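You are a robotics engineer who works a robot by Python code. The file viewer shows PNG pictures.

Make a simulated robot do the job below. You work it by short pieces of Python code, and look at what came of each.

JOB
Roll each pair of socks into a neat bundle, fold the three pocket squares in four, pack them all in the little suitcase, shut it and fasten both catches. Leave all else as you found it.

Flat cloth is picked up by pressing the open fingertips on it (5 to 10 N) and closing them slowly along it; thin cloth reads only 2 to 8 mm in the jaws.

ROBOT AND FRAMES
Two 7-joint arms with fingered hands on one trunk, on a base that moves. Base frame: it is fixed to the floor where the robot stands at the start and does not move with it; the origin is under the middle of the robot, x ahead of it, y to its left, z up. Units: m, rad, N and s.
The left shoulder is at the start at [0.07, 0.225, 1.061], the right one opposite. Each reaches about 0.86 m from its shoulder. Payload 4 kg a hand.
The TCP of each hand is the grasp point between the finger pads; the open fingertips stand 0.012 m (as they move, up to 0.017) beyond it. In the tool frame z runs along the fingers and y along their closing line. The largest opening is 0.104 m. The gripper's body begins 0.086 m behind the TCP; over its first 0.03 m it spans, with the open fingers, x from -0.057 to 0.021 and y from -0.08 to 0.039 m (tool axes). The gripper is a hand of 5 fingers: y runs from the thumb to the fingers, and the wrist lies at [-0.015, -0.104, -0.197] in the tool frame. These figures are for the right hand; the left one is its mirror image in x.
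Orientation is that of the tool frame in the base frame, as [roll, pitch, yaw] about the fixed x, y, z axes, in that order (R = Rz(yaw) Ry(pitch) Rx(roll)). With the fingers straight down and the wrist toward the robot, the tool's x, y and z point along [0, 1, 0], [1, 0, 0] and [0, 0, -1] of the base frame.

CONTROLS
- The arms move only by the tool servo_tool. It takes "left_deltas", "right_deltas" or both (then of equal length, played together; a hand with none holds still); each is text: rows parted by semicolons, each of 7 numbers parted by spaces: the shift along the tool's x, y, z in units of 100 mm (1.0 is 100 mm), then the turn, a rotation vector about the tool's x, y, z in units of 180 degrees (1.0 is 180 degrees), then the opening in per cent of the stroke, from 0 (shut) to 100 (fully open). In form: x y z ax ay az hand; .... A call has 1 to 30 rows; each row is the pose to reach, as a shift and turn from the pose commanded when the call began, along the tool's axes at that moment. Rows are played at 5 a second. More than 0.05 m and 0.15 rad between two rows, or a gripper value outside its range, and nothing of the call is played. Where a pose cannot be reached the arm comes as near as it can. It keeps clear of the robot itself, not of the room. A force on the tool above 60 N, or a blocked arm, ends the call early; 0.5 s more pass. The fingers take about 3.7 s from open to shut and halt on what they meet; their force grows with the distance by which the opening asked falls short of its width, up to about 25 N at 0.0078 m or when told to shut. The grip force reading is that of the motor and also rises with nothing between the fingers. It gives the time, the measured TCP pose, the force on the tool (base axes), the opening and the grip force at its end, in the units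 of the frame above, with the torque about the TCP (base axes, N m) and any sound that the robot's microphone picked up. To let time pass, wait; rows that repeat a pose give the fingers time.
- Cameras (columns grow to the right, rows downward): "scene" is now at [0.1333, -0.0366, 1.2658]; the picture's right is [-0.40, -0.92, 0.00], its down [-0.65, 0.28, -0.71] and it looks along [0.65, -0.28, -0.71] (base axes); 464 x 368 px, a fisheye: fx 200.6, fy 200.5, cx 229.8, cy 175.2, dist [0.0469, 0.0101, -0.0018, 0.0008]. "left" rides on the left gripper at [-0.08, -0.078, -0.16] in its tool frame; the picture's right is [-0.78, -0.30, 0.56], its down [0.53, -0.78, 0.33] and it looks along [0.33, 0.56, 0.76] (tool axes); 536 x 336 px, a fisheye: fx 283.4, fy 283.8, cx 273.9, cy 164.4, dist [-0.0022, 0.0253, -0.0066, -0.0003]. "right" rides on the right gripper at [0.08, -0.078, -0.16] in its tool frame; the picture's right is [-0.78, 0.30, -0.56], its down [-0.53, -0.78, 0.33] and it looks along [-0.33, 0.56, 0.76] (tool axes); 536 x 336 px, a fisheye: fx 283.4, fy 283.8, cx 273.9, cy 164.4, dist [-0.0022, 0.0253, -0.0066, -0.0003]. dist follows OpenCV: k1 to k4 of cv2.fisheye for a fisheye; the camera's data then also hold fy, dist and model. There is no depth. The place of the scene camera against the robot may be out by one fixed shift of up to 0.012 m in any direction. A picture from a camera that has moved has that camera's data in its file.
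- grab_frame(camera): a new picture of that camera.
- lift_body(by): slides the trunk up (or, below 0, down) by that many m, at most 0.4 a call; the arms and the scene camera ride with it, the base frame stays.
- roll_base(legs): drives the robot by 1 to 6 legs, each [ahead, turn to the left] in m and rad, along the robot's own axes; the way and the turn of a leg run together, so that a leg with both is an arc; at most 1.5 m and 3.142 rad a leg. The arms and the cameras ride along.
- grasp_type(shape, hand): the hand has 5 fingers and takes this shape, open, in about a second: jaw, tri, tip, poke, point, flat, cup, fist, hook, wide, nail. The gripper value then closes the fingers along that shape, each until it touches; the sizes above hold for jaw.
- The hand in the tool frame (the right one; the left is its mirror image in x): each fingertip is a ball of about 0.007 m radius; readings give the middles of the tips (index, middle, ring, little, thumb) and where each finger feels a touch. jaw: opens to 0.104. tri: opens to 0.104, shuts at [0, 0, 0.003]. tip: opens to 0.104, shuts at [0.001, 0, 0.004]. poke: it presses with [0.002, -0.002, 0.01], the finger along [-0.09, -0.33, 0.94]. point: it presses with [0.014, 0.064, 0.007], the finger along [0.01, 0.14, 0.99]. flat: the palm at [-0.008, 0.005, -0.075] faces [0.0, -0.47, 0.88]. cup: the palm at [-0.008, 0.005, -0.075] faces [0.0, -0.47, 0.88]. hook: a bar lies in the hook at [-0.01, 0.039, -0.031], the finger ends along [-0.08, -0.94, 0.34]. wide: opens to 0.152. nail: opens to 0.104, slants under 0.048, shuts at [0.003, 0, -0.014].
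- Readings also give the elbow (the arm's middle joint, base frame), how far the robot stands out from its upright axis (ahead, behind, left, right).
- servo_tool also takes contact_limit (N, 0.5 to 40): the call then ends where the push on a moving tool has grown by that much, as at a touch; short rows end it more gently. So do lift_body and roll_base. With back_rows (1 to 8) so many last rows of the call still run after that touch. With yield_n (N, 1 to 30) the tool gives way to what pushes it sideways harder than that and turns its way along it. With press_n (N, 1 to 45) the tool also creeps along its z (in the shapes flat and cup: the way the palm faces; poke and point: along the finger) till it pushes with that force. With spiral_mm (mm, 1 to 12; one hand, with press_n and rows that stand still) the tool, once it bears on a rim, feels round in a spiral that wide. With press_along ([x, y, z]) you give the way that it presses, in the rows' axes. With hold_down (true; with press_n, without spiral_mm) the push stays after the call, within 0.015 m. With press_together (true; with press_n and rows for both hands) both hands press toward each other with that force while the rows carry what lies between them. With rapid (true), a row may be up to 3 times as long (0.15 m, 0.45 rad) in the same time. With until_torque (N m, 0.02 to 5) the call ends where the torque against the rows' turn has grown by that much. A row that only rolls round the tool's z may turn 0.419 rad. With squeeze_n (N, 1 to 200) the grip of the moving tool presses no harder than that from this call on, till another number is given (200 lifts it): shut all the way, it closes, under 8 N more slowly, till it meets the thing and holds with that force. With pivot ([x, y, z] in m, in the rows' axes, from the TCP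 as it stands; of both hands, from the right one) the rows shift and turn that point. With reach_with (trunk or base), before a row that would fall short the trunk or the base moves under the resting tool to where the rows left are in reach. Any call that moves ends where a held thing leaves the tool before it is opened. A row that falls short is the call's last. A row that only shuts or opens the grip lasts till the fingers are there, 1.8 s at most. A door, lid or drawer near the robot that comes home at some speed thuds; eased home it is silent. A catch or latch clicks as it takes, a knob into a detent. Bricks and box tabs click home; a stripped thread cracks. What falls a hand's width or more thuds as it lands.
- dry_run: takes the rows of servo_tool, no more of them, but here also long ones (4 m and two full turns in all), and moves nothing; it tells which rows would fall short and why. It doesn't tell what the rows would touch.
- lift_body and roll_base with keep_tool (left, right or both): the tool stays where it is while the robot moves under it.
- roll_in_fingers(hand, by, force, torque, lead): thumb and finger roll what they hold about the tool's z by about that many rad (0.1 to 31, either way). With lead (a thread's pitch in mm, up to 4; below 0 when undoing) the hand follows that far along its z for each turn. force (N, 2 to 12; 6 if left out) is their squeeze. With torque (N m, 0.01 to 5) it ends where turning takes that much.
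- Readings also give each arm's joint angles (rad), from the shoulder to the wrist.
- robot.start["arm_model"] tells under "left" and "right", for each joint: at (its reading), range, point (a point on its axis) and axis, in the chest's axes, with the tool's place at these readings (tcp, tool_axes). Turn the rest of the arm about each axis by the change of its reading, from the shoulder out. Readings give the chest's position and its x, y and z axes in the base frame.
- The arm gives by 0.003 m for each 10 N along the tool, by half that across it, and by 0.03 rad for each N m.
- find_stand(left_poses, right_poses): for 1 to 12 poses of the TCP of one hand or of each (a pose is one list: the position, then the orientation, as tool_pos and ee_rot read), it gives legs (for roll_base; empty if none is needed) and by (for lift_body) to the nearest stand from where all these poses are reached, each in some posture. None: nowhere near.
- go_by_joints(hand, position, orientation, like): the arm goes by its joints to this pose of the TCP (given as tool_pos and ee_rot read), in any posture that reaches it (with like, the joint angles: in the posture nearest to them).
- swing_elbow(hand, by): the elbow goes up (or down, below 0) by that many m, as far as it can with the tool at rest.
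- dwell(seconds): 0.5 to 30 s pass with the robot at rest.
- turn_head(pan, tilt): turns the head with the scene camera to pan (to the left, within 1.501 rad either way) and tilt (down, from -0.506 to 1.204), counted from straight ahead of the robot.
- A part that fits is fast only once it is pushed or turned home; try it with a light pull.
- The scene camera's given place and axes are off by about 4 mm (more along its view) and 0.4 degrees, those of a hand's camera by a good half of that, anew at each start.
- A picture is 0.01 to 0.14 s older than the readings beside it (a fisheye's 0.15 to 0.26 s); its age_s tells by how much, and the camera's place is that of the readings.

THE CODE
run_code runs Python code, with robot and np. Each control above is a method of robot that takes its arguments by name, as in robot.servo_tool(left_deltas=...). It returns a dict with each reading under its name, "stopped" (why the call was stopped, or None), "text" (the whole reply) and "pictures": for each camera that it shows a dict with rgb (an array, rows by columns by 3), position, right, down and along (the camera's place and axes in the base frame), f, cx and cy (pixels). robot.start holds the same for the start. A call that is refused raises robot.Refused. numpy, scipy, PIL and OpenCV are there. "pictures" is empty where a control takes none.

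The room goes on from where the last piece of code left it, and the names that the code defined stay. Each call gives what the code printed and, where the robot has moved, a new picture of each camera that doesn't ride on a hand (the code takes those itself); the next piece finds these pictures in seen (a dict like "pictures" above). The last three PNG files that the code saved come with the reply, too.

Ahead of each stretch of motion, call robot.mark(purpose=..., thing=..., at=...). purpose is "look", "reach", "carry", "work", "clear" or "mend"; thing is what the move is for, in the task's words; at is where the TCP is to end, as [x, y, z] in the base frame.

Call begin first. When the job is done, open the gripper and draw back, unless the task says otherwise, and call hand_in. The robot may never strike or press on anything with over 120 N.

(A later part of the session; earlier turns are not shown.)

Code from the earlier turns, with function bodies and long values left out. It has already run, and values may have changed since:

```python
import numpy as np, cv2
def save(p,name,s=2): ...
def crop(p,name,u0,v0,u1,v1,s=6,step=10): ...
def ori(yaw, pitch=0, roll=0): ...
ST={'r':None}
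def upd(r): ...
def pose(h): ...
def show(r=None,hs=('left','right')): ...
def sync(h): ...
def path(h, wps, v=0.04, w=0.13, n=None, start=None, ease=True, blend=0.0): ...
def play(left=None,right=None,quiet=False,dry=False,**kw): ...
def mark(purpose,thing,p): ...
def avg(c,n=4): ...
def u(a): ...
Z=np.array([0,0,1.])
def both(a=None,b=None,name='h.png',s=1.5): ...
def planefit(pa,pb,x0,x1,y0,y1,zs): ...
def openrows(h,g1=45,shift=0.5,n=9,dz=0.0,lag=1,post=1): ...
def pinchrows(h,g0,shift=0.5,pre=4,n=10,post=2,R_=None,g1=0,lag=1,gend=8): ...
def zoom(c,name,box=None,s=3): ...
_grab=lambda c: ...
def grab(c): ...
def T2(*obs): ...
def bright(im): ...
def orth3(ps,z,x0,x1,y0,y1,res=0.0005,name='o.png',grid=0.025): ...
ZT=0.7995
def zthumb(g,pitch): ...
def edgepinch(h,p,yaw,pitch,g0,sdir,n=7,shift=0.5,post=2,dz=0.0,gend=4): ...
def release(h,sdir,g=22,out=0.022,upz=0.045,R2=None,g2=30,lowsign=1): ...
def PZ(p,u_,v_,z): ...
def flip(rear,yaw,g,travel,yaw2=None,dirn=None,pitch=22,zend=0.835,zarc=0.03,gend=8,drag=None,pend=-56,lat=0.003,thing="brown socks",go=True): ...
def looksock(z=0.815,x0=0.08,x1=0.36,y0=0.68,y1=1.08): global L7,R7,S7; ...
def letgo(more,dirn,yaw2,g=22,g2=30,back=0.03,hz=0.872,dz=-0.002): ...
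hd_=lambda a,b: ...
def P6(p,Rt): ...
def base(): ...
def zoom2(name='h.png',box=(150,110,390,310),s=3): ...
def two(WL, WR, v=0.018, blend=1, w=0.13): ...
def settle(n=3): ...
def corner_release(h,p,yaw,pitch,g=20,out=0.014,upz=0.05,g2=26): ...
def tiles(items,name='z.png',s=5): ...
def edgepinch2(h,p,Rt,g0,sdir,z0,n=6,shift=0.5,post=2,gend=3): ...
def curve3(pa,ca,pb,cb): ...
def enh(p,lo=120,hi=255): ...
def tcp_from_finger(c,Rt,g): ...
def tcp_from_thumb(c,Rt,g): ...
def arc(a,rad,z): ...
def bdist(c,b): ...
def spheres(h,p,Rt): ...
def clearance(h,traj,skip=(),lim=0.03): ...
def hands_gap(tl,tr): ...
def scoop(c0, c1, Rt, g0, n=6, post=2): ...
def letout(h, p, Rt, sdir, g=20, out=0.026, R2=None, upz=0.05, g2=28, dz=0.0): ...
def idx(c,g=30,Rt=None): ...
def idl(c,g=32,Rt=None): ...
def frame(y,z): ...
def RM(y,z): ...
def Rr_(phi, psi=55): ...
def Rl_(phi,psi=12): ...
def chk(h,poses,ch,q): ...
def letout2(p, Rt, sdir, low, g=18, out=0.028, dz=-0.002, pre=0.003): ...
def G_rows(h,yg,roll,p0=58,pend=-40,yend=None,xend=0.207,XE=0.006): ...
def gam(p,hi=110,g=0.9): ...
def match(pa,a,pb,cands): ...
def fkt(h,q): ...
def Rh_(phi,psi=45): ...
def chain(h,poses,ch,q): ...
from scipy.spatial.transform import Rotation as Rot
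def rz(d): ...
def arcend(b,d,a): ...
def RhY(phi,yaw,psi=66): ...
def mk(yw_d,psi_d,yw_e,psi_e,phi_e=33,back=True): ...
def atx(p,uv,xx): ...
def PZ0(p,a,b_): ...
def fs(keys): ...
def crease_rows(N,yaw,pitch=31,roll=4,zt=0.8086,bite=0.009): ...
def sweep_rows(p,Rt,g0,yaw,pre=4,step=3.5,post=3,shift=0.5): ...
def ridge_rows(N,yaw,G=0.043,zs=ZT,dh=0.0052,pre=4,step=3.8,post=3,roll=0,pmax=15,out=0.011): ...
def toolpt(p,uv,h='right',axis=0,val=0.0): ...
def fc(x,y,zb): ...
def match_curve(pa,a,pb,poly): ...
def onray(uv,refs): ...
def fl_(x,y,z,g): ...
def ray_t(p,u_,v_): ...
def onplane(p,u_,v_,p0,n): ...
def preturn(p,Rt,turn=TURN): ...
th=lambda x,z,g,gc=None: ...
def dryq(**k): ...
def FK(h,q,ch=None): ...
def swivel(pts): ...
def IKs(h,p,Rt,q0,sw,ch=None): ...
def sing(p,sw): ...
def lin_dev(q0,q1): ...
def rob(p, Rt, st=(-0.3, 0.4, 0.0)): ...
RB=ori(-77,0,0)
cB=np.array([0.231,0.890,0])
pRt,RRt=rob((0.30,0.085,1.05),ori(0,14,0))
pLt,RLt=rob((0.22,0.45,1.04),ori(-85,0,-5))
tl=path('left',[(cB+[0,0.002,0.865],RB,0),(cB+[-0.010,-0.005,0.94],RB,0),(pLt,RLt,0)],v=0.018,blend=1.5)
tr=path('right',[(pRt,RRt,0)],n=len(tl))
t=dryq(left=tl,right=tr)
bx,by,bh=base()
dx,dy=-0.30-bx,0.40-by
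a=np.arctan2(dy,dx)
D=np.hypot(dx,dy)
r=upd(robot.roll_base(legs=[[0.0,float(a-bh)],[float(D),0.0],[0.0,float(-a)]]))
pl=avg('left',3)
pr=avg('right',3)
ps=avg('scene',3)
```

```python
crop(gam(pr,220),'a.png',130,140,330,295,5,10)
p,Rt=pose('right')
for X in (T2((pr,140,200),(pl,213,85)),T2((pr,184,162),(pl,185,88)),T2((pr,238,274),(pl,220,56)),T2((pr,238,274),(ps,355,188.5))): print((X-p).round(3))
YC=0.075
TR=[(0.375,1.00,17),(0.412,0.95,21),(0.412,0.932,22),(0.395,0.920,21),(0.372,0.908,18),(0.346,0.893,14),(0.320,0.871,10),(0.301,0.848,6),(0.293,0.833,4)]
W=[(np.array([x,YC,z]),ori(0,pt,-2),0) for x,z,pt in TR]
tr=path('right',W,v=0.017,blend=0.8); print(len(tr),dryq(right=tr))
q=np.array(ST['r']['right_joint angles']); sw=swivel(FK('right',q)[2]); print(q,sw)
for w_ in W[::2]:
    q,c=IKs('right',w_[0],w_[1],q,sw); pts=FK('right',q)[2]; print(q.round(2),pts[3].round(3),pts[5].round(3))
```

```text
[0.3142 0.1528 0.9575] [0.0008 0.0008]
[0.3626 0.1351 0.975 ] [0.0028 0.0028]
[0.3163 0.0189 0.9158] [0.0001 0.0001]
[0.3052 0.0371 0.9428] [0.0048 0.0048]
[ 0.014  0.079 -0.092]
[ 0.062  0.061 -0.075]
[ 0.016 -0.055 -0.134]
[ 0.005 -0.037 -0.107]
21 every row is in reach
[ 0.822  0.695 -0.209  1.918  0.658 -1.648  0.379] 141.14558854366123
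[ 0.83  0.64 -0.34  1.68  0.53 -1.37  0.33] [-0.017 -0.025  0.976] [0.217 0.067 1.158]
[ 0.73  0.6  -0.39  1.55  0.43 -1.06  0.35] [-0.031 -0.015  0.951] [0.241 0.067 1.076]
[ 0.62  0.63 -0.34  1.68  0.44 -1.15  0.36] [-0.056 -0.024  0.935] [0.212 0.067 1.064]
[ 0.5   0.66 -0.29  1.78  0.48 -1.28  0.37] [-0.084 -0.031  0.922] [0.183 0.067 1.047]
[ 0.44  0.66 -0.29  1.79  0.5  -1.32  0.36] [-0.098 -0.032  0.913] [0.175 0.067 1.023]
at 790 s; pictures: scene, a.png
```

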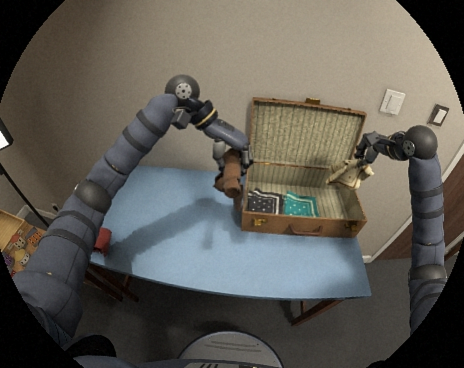

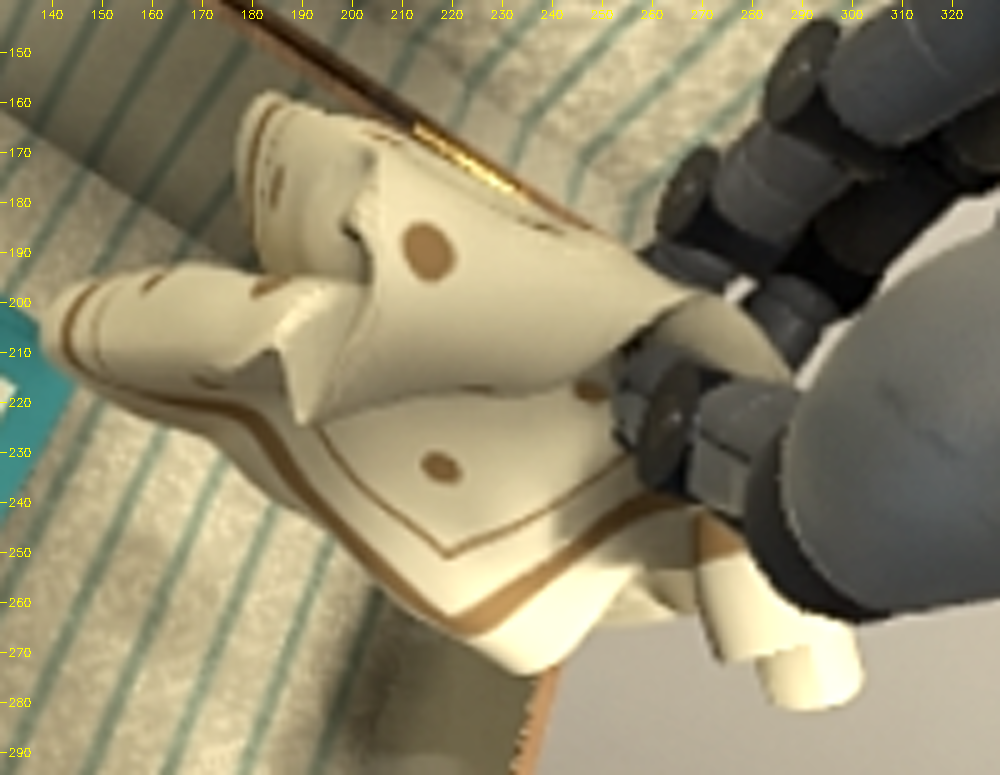

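```python
TR=[(0.362,1.00,14),(0.388,0.957,16),(0.403,0.935,20),(0.394,0.920,21),(0.372,0.908,18),(0.346,0.893,14),(0.320,0.871,10),(0.301,0.848,6),(0.294,0.833,4)]
W=[(np.array([x,YC,z]),ori(0,pt,-1),0) for x,z,pt in TR]
tr=path('right',W,v=0.017,blend=0.8); t=dryq(right=tr); print(len(tr),t)
if 'every row' in t:
    mark('carry','cream pocket square',W[-1][0])
    r=play(right=tr)
    pl=avg('left',2); pr=avg('right',3); both(gam(pl,200),pr); crop(gam(pr,220),'a.png',130,40,370,295,4,10)
```

```text
20 every row is in reach
right t=797.2 [0.2936 0.0757 0.8332] [-0.  4. -1.] F [ 1.  -0.3  0.2] w 0.0034 gf 14.8 elb [-0.1  -0.03  0.91]
at 797 s; pictures: scene, h.png, a.png
```

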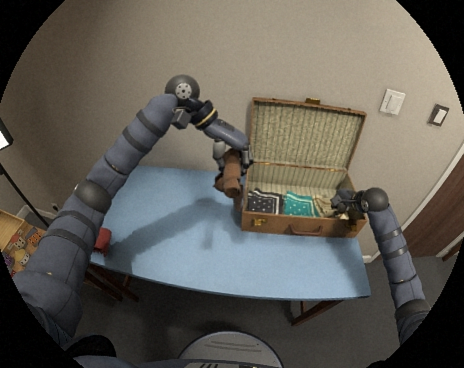

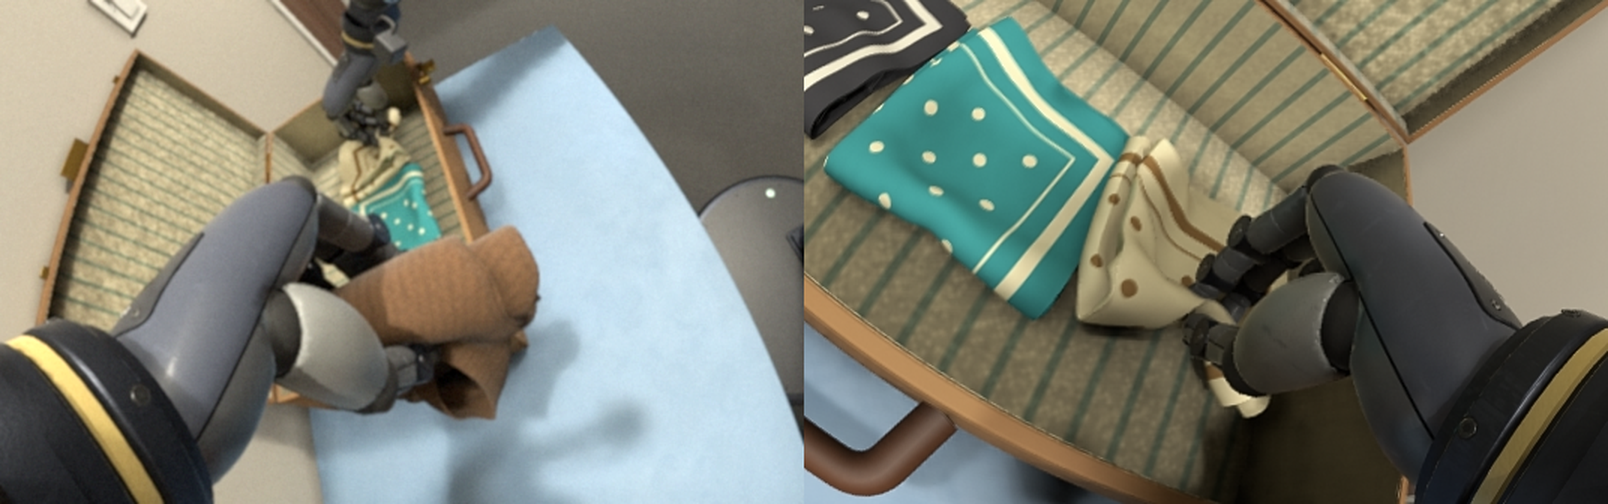

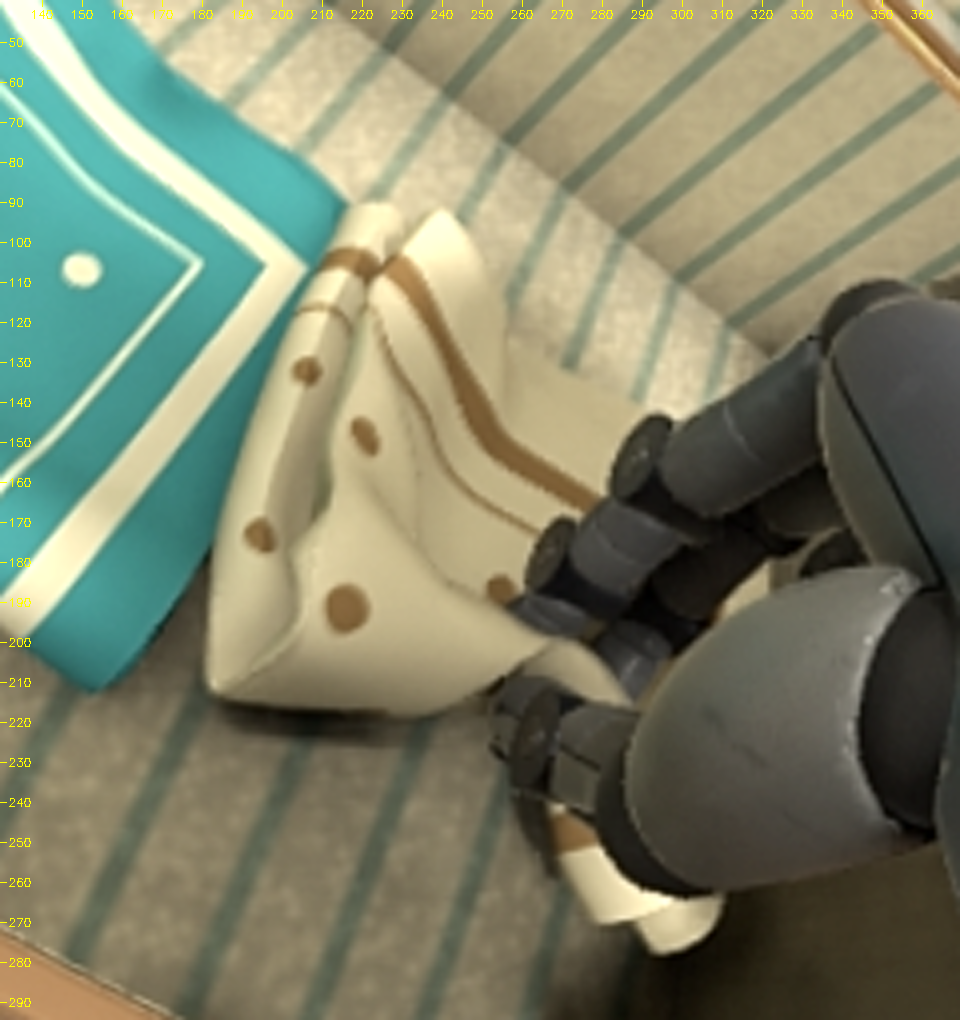

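```python
tr=[(np.array([x,YC,z]),ori(0,pt,-1),g) for x,z,pt,g in [(0.293,0.831,4,7),(0.291,0.829,3,13),(0.289,0.828,2,19),(0.288,0.829,1,25),(0.288,0.834,0,30),(0.289,0.848,0,32),(0.291,0.872,0,32),(0.293,0.90,0,32),(0.293,0.925,0,32),(0.29,0.94,0,32)]]
t=dryq(right=tr); print(t)
mark('clear','cream pocket square',tr[-1][0])
r=play(right=tr)
pl=avg('left',2); pr=avg('right',3); ps=avg('scene',3); both(gam(pl,200),pr); orth3([pr,pl,ps],0.818,0.22,0.46,-0.01,0.28,res=0.0006,grid=0.025)
```

```text
every row is in reach
right t=802.9 [0.2898 0.0755 0.9407] [-0.   0.2 -1.1] F [ 0.7 -0.4 -1.3] w 0.0317 gf 0.1 elb [-0.05 -0.04  0.96]
at 803 s; pictures: scene, h.png, o.png
```

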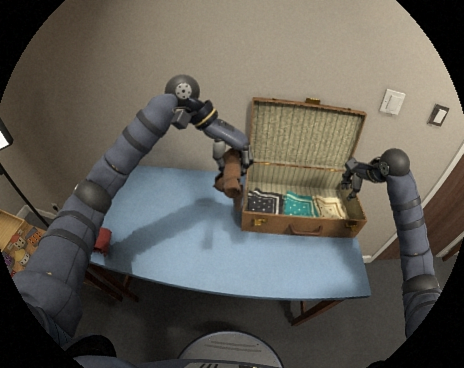

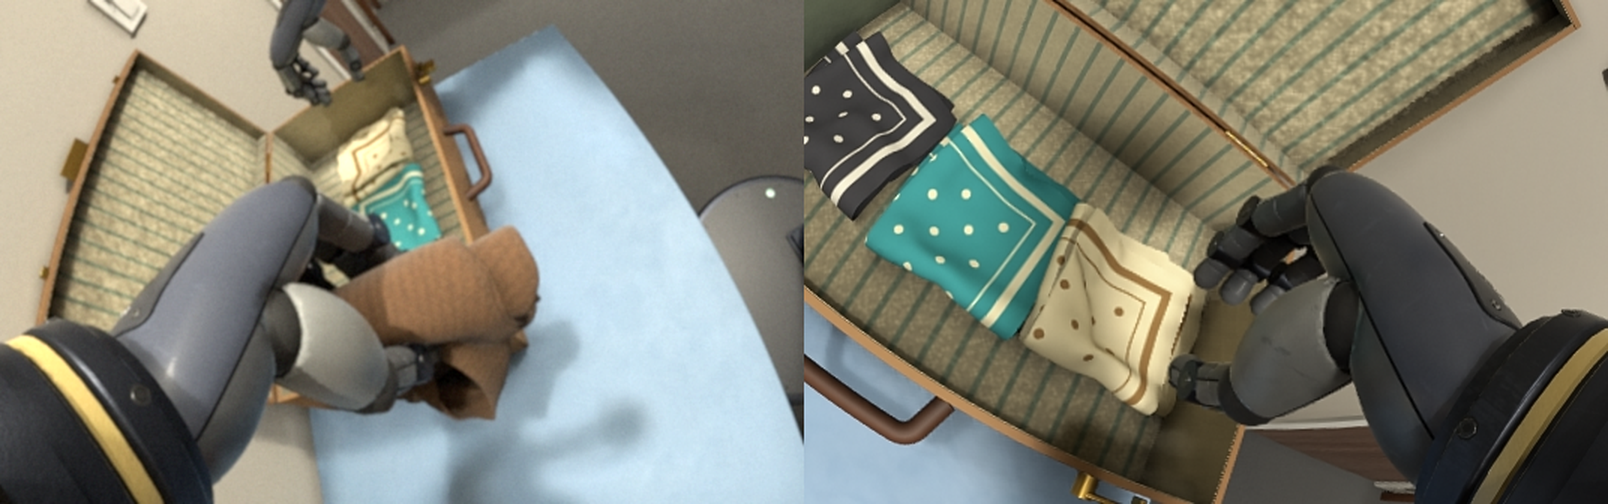

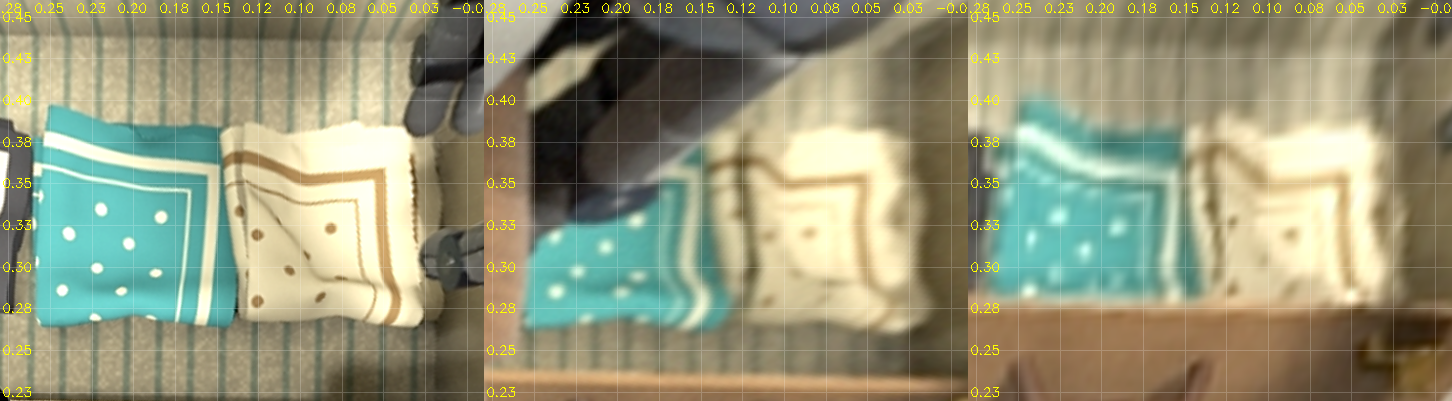

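```python
pr=avg('right',5); pl=avg('left',5); ps=avg('scene',4)
crop(gam(pr,255,1.4),'a.png',135,120,285,290,6,10); crop(gam(pl,255,1.4),'b.png',212,60,285,140,12,10); crop(gam(ps,160),'c.png',200,135,260,225,10,10)
```

```text
at 807 s; pictures: a.png, b.png, c.png
```

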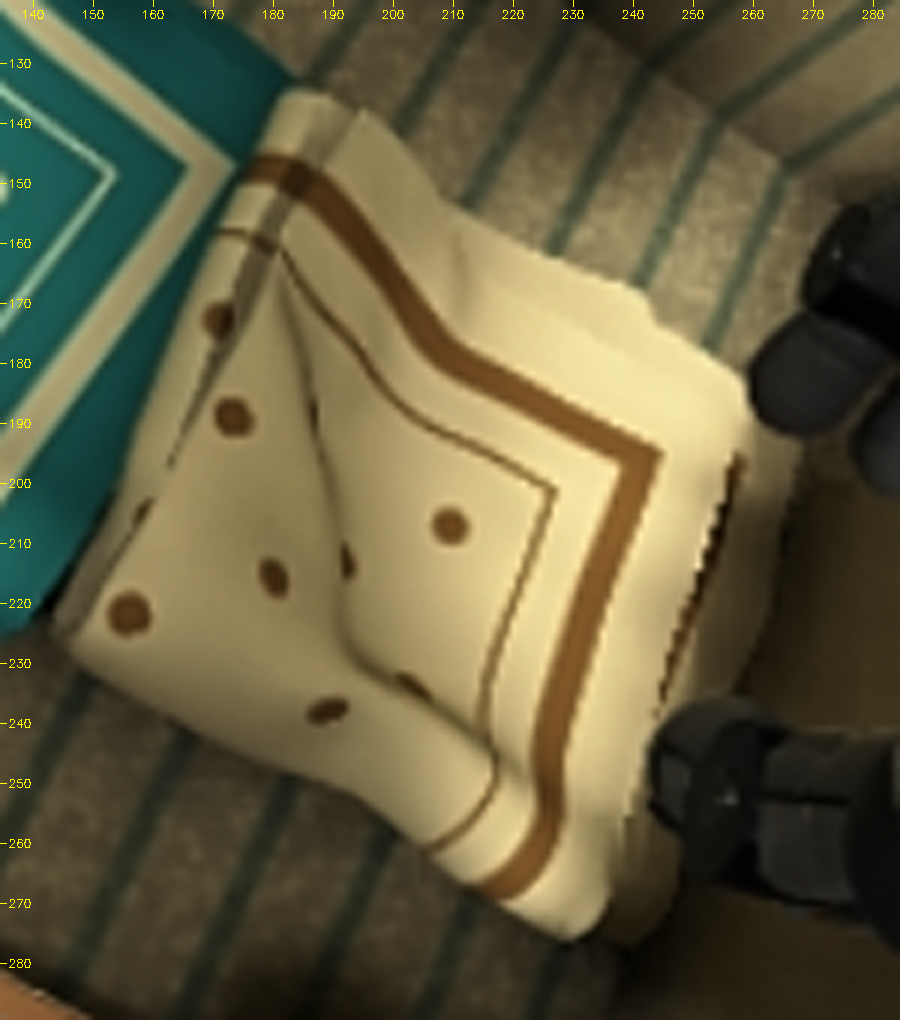

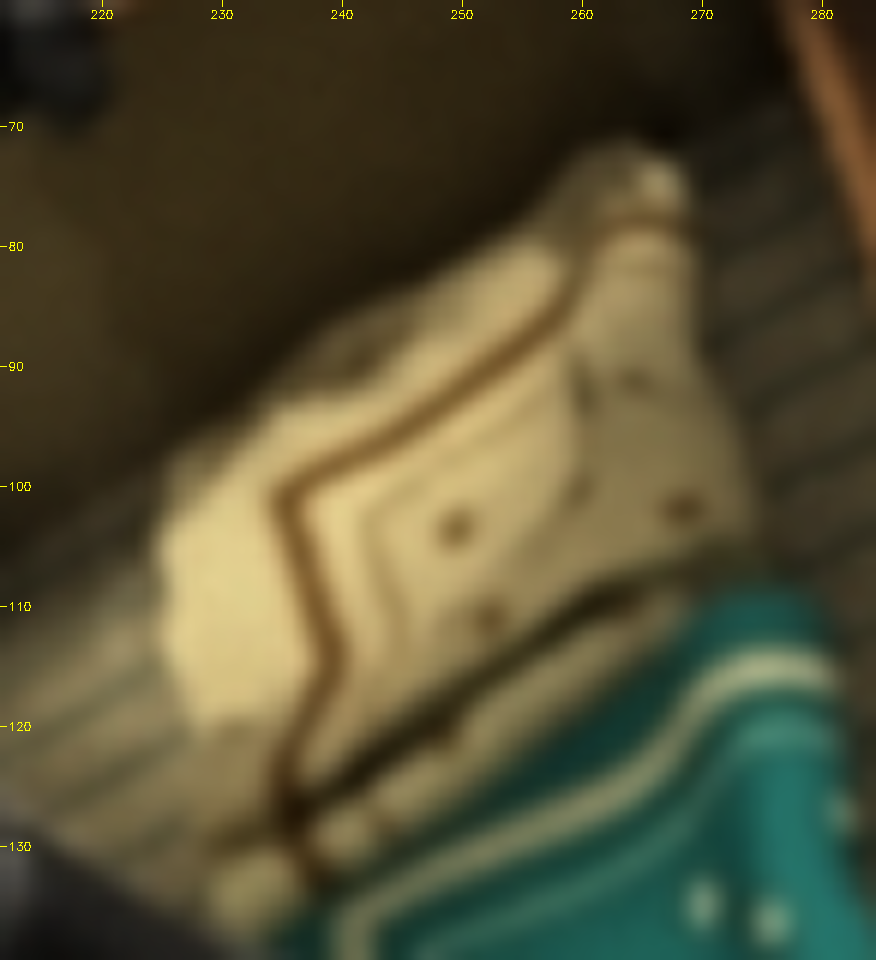

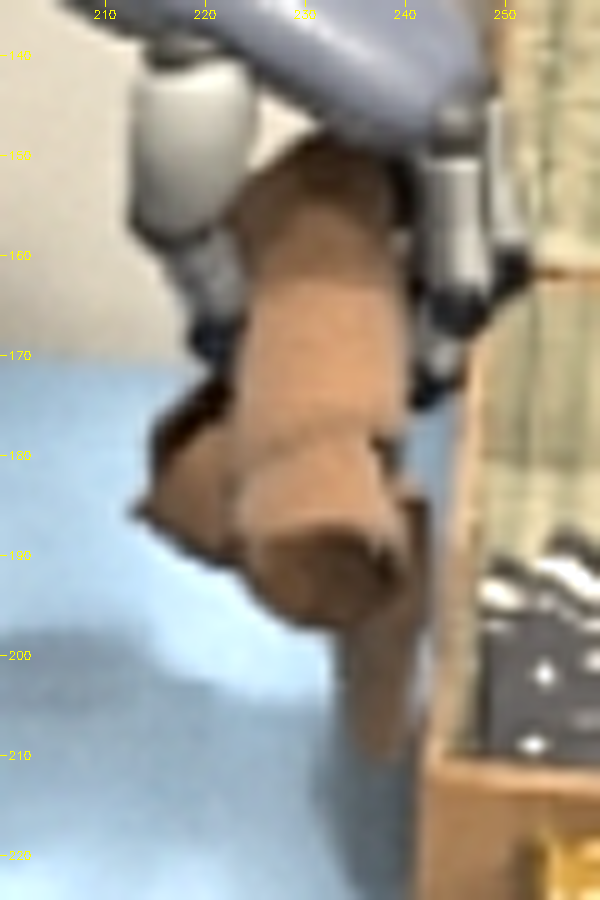

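```python
Xc=onplane(ps,238,211,(0.185,0,0),np.array([1.,0,0])); print('cuff',Xc.round(3),pose('left')[0].round(3))
RS=lambda rl=-8,yaw=-90: ori(yaw,0,0)*Rot.identity() if rl==0 else ori(yaw,0,rl)
WL=[(np.array([0.275,0.34,1.025]),ori(-88,0,2),0),(np.array([0.322,0.285,0.965]),ori(-90,0,6),0),(np.array([0.328,0.275,0.915]),ori(-90,0,6),0),(np.array([0.328,0.250,0.892]),ori(-90,0,6),0),(np.array([0.328,0.218,0.870]),ori(-90,0,5),0),(np.array([0.328,0.198,0.857]),ori(-90,0,4),0)]
tl=path('left',WL,v=0.02,blend=1)
n1=9
tr=path('right',[(np.array([0.27,0.03,1.02]),ori(0,10,0),32),(np.array([0.27,0.0,1.10]),ori(0,22,0),32)],n=n1); tr+=[tr[-1]]*(len(tl)-len(tr))
print(len(tl),dryq(left=tl,right=tr)); hands_gap(tl,tr)
```

```text
cuff [0.185 0.422 0.938] [0.22 0.44 1.04]
19 left hand would fall short: row 19 (row 19: the arm is stretched; short by 0.01 m and 0.0 rad; no clear posture reaches the last pose from here; it does with the base 0.1 m ahead and 0.0 to the left; it does with the tool turned by [-0.175, -0.489, 0.0] rad about the base axes; with reach_with the robot looks for a place from which the rows are in reach)
gap (np.float64(0.198), 'knI', 'tcp', 18)
at 810 s; pictures: scene
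```

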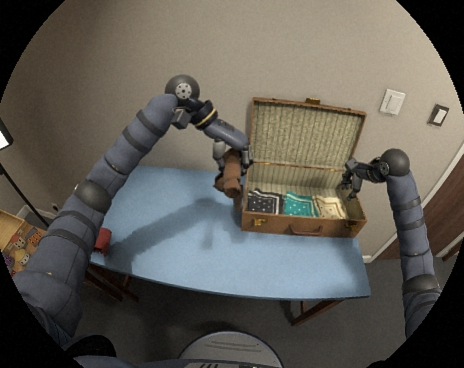

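```python
WL=[(np.array([0.275,0.345,1.03]),ori(-84,0,2),0),(np.array([0.322,0.292,0.975]),ori(-81,0,6),0),(np.array([0.327,0.283,0.925]),ori(-80,0,7),0),(np.array([0.327,0.257,0.897]),ori(-80,2,7),0),(np.array([0.327,0.226,0.872]),ori(-80,3,7),0),(np.array([0.327,0.204,0.857]),ori(-80,4,7),0)]
tl=path('left',WL,v=0.02,blend=1)
tr=path('right',[(np.array([0.27,0.03,1.02]),ori(0,10,0),32),(np.array([0.27,0.0,1.10]),ori(0,22,0),32)],n=n1); tr+=[tr[-1]]*(len(tl)-len(tr))
t=dryq(left=tl,right=tr); print(len(tl),t)
if 'every row' in t:
    mark('carry','brown pair of socks',WL[-1][0])
    r=play(left=tl,right=tr)
    pl=avg('left',2); pr=avg('right',3); ps=avg('scene',3); both(gam(pl,200),pr); crop(gam(ps,200),'a.png',235,150,355,240,8,10)
```

```text
19 every row is in reach
left t=816.9 [0.3275 0.2049 0.8574] [-79.8   3.9   7.2] F [2.  0.1 1.4] w 0.0165 gf 7.9 elb [0.08 0.54 1.06]
right t=816.9 [2.7020e-01 7.0000e-04 1.1001e+00] [-0. 22. -0.] F [ 1.8 -0.7 -0.8] w 0.0317 gf 0.1 elb [-0.07 -0.08  1.  ]
at 817 s; pictures: scene, h.png, a.png
```

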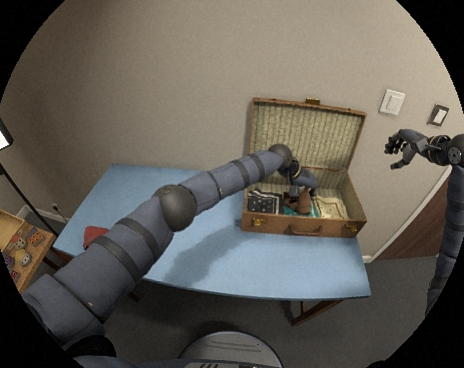

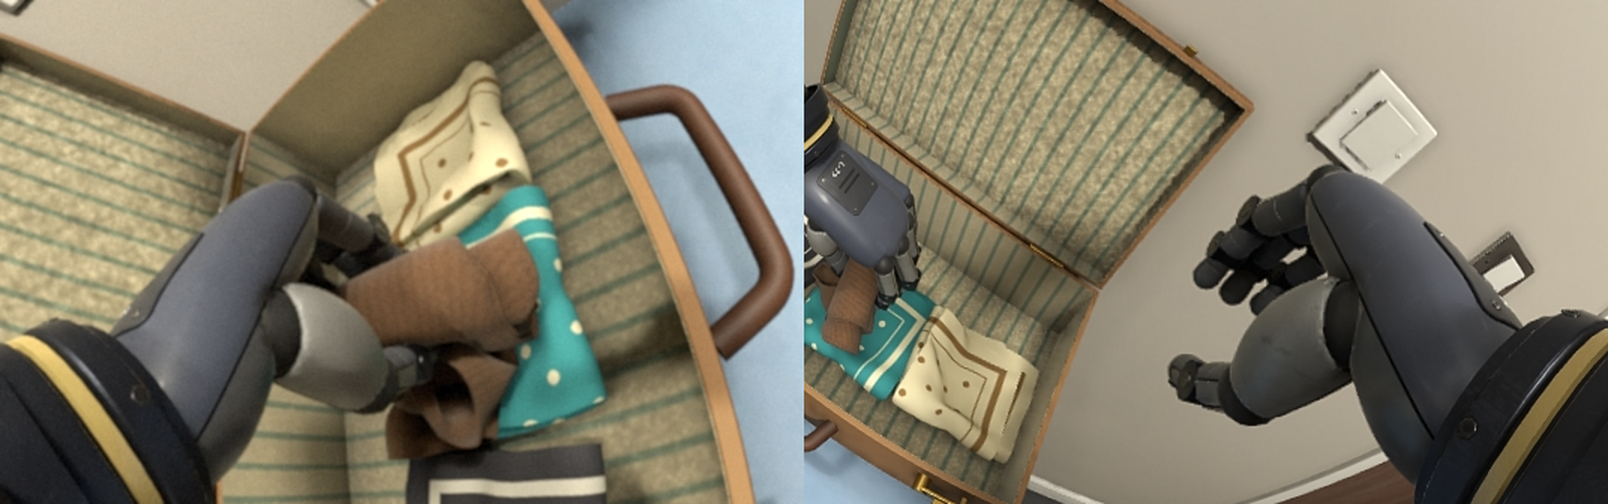

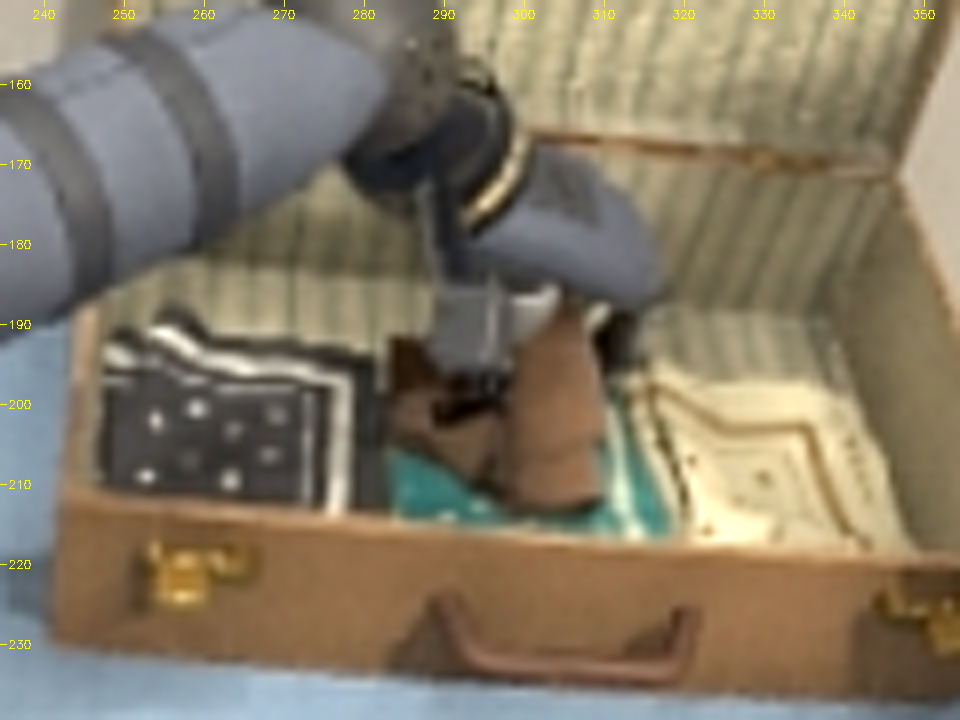

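```python
RW=[(0.209,0.855,10,0),(0.216,0.852,17,0),(0.224,0.849,24,0),(0.228,0.848,28,0),(0.228,0.848,27,22),(0.228,0.849,25,28),(0.229,0.850,23,34),(0.229,0.851,21,40),(0.229,0.852,19,46),(0.229,0.853,17,52),(0.229,0.855,15,58),(0.229,0.858,13,64),(0.229,0.864,12,70),(0.229,0.876,11,75),(0.230,0.895,10,80),(0.234,0.92,9,84),(0.243,0.945,7,88),(0.255,0.965,5,90)]
tl=[(np.array([0.327-0.3*max(0,z-0.9),y,z]),ori(-80,pt,6),g) for y,z,pt,g in RW]
t=dryq(left=tl); print(t)
if 'every row' in t:
    mark('clear','brown pair of socks',tl[-1][0])
    r=play(left=tl)
    settle(); pl=avg('left',3); pr=avg('right',3); ps=avg('scene',3); both(gam(pl,200),pr); crop(gam(ps,200),'a.png',235,150,355,240,8,10)
```

```text
every row is in reach
left t=824.3 [0.3079 0.256  0.9652] [-79.7   5.1   6.3] F [1.8 0.3 0.1] w 0.0942 gf 0.1 elb [0.1  0.63 1.12]
at 824 s; pictures: scene, h.png, a.png
```

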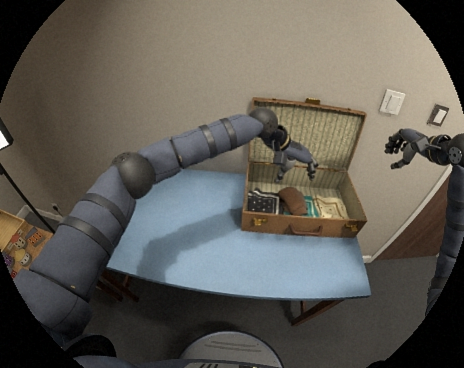

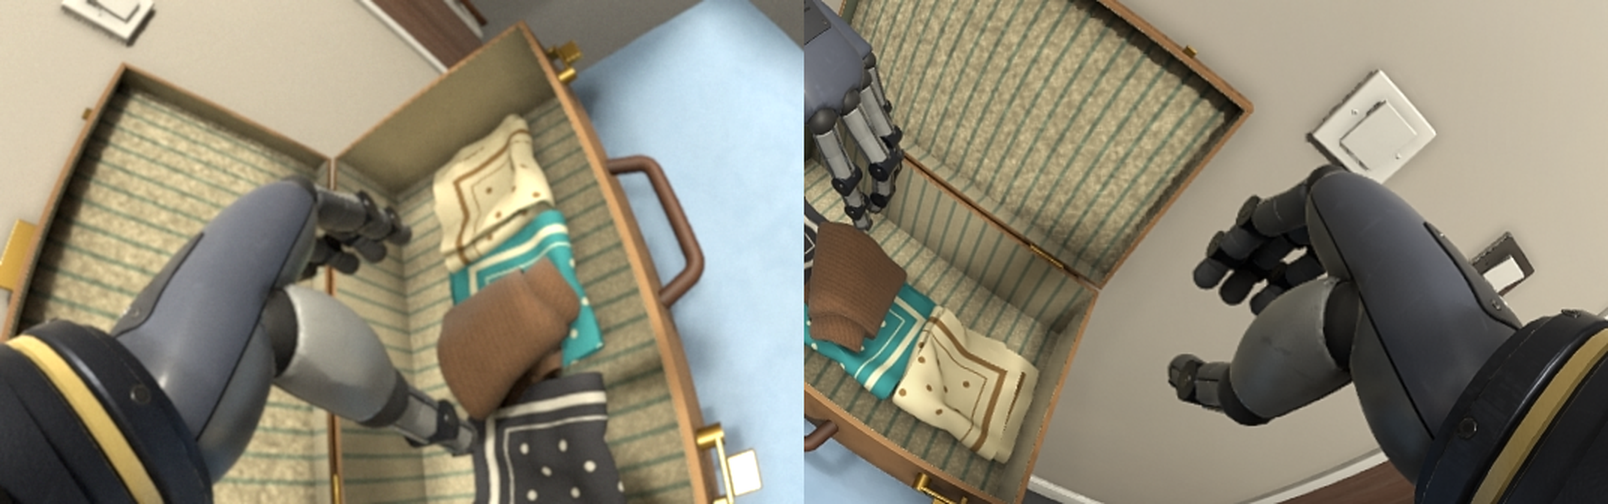

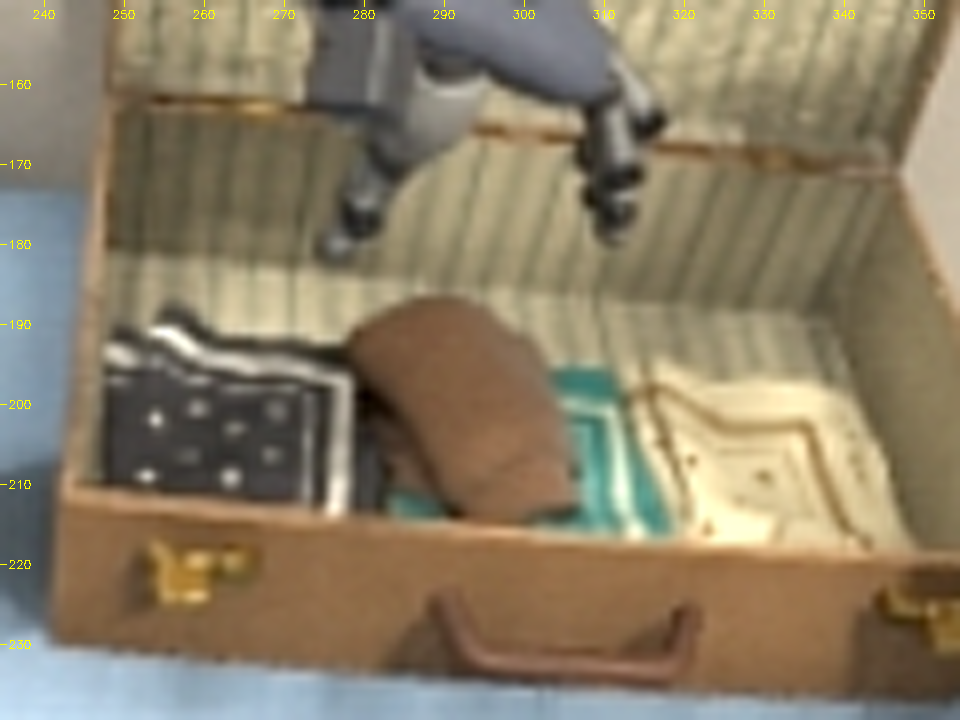

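```python
orth3([pl,ps,pr],0.86,0.22,0.46,0.14,0.41,res=0.0006,grid=0.025)
RD=ori(-66,0,0); cD=np.array([0.083,0.884,0])
tl=path('left',[(np.array([0.26,0.40,0.99]),ori(-76,2,3),100),(np.array([0.12,0.80,0.95]),ori(-68,0,0),100),(cD+Z*0.895,RD,100)],v=0.04,blend=1.5)
print(len(tl),dryq(left=tl),clearance('left',tl))
```

```text
left clear {}
19 every row is in reach {}
at 824 s; pictures: scene, o.png
```

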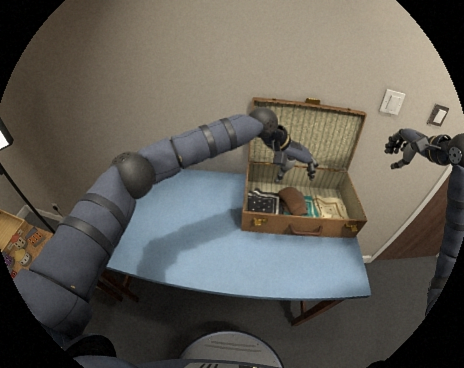

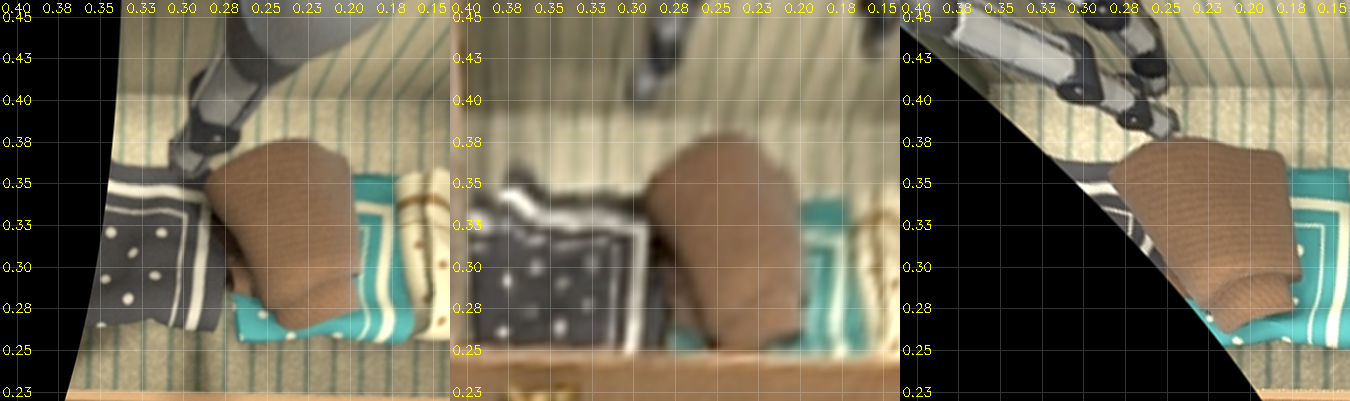

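```python
mark('reach','red pair of socks',cD+Z*0.83)
r=play(left=tl)
pl=avg('left',4); ps=avg('scene',3); save(gam(pl,200),'a.png'); orth3([pl,ps],ZT+0.028,0.0,0.18,0.79,0.99,res=0.0004,grid=0.02); crop(gam(ps,170),'b.png',65,205,135,270,12,10)
```

```text
left t=828.4 [0.0822 0.8853 0.8942] [-66.2   0.3  -0.1] F [ 0.8 -0.2  0.6] w 0.1037 gf 0.0 elb [-0.25  0.94  1.15]
at 828 s; pictures: scene, a.png, o.png, b.png
```

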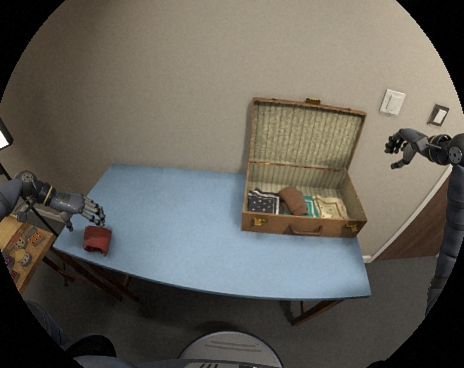

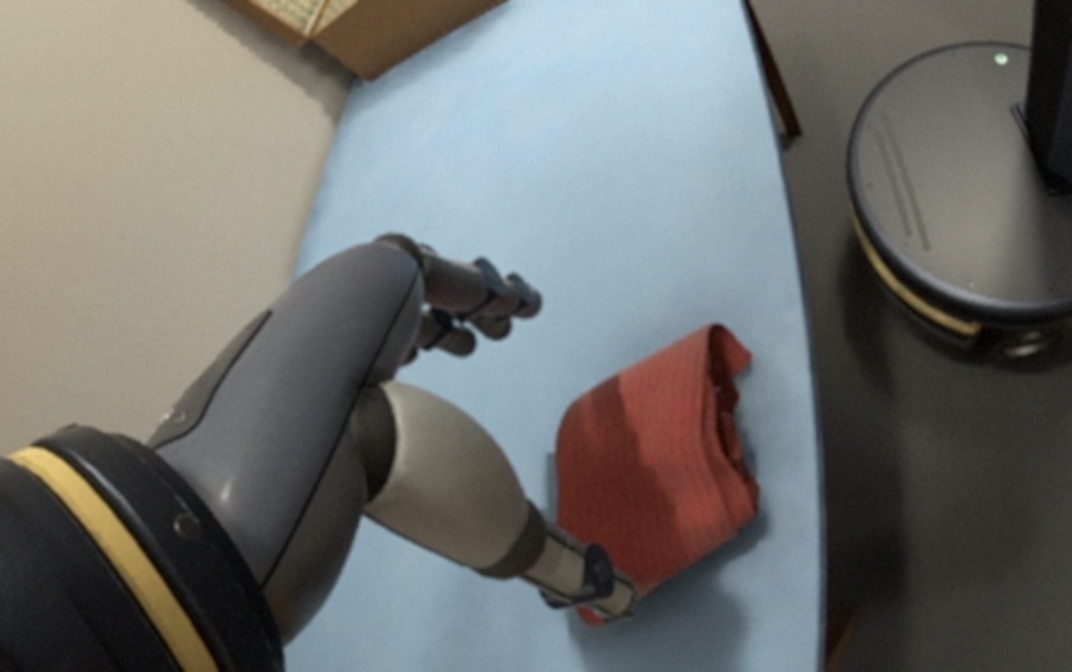

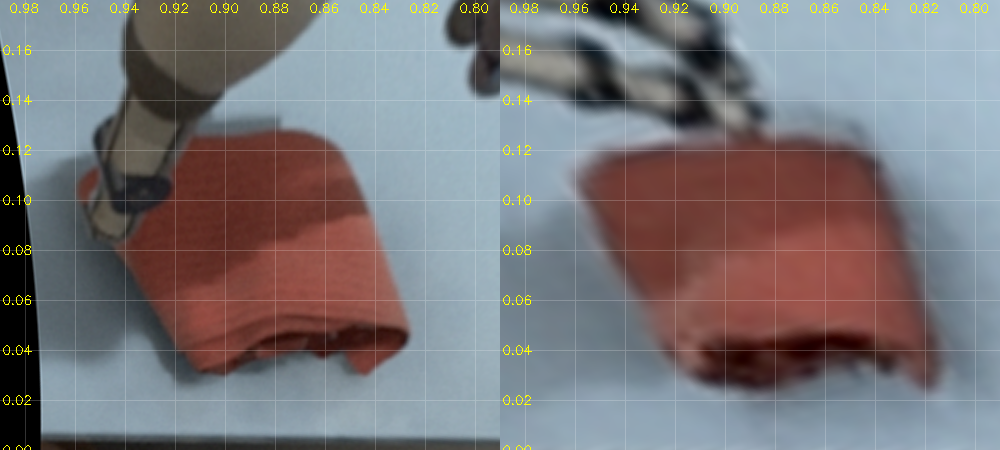

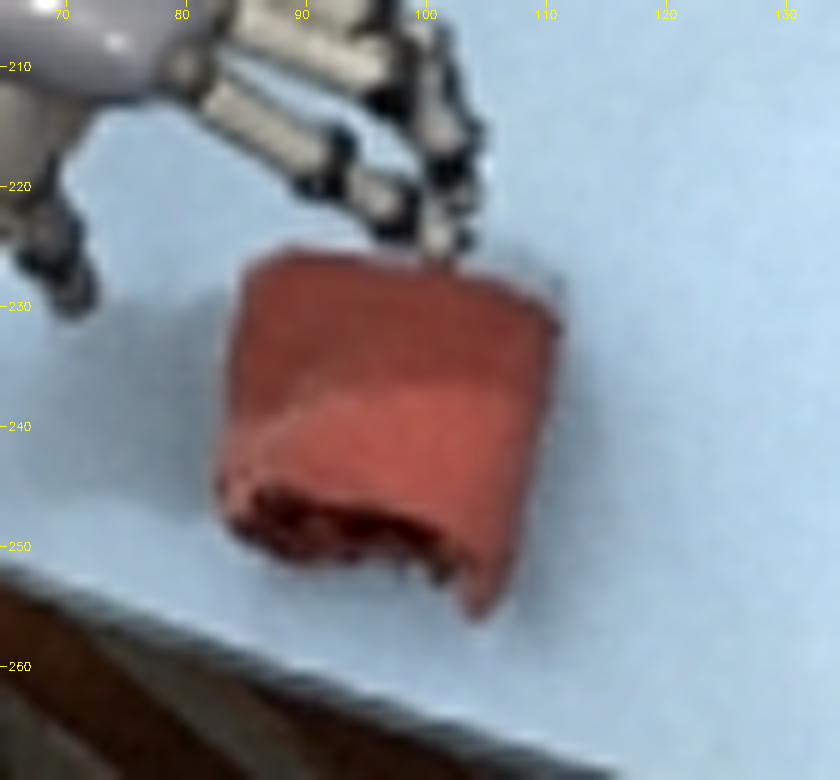

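```python
RD=ori(-65,0,0); cD=np.array([0.074,0.8835,0])
tl=path('left',[(cD+Z*0.868,RD,100),(cD+Z*0.824,RD,100)],v=0.015)
gs=np.arange(94,-1,-5.5); tl+=[(cD+Z*(0.824+0.012*np.clip((75-g)/55,0,1)),RD,float(g)) for g in gs]; tl+=[(tl[-1][0],RD,0)]
print(len(tl),dryq(left=tl))
r=play(left=tl,squeeze_n=9)
p,Rt=pose('left'); tips=np.array(ST['r']['left_fingertips']); print((p+Rt.apply(tips)).round(4))
pl=avg('left',3); ps=avg('scene',3); crop(gam(pl,170),'a.png',180,120,400,325,4,10); crop(gam(ps,170),'b.png',55,195,125,270,12,10)
```

```text
25 every row is in reach
left t=834.6 [0.0741 0.8842 0.8349] [-64.8   0.2  -0.1] F [ 1.8 -0.4  1.8] w 0.0897 gf 8.8 elb [-0.24  0.95  1.15]
[[0.0863 0.8452 0.8287]
 [0.105  0.8451 0.8318]
 [0.1195 0.8529 0.8356]
 [0.1335 0.8599 0.8487]
 [0.0582 0.9186 0.8303]]
at 835 s; pictures: scene, a.png, b.png
```

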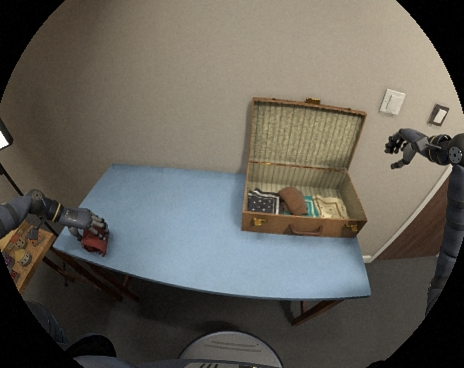

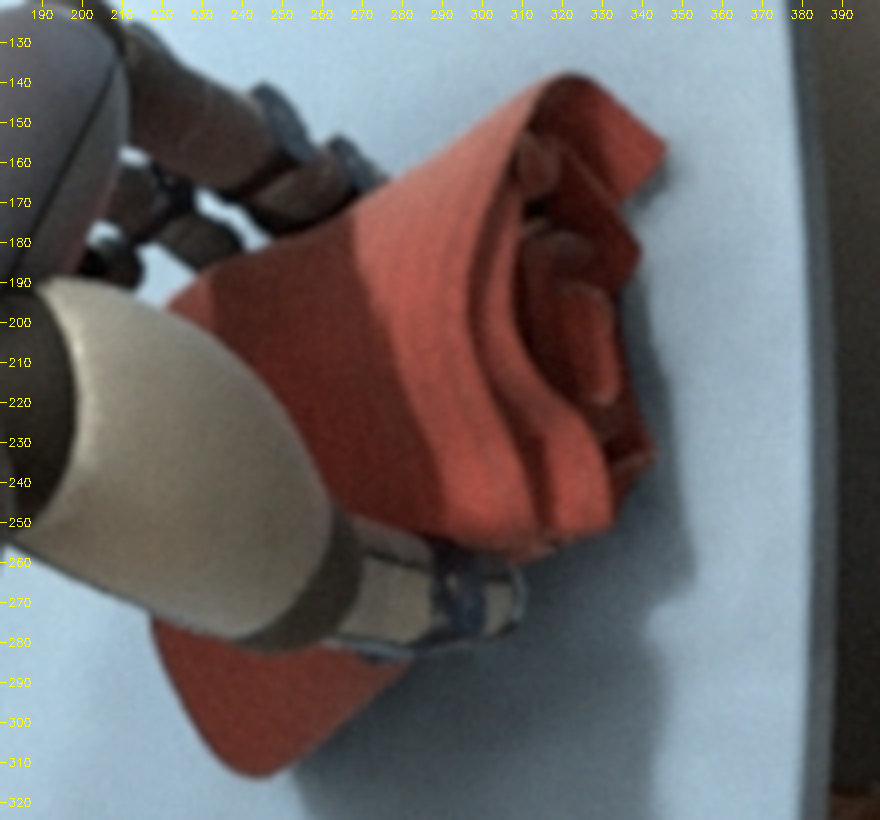

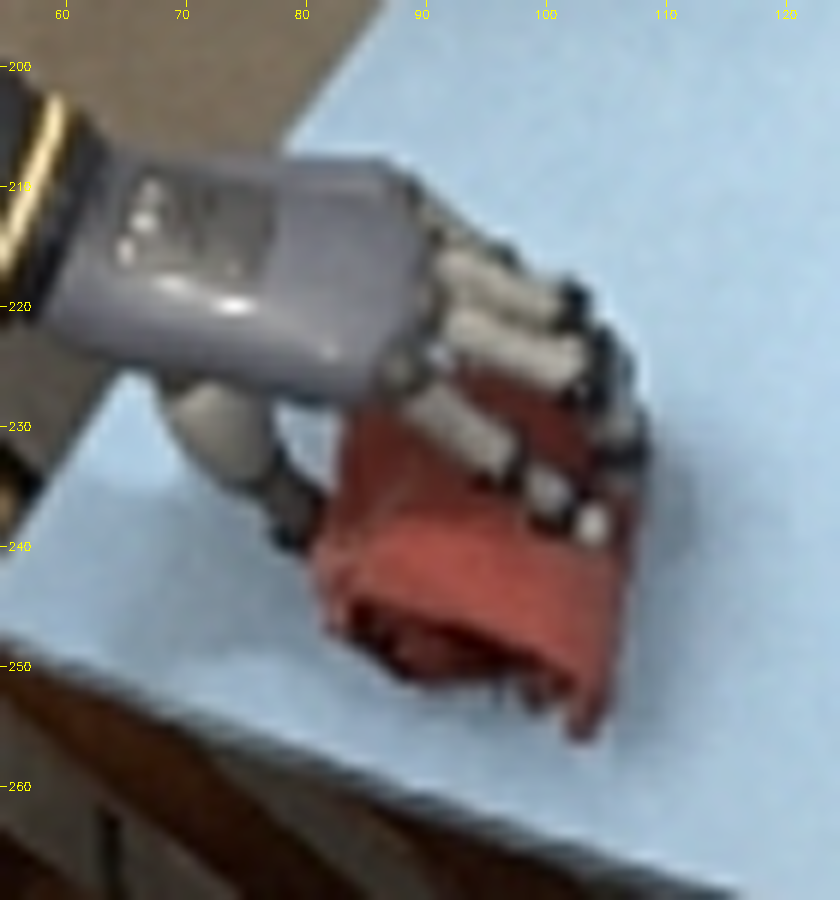

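```python
tl=[(cD+Z*z,RD,0) for z in (0.834,0.834,0.835,0.836,0.837,0.838)]
r=play(left=tl,squeeze_n=10)
p,Rt=pose('left'); tips=np.array(ST['r']['left_fingertips']); print((p+Rt.apply(tips)).round(4))
pl=avg('left',3); ps=avg('scene',3); crop(gam(pl,170),'a.png',180,120,400,325,4,10); crop(gam(ps,170),'b.png',55,195,125,270,12,10)
```

```text
left t=839.5 [0.0745 0.8843 0.8376] [-64.8   0.2  -0.1] F [ 2.8 -0.6  1.5] w 0.0391 gf 10.4 elb [-0.24  0.94  1.15]
[[0.0807 0.8588 0.8345]
 [0.0972 0.8637 0.8353]
 [0.1114 0.8714 0.8377]
 [0.1249 0.8776 0.8491]
 [0.0656 0.9001 0.8363]]
at 840 s; pictures: scene, a.png, b.png
```

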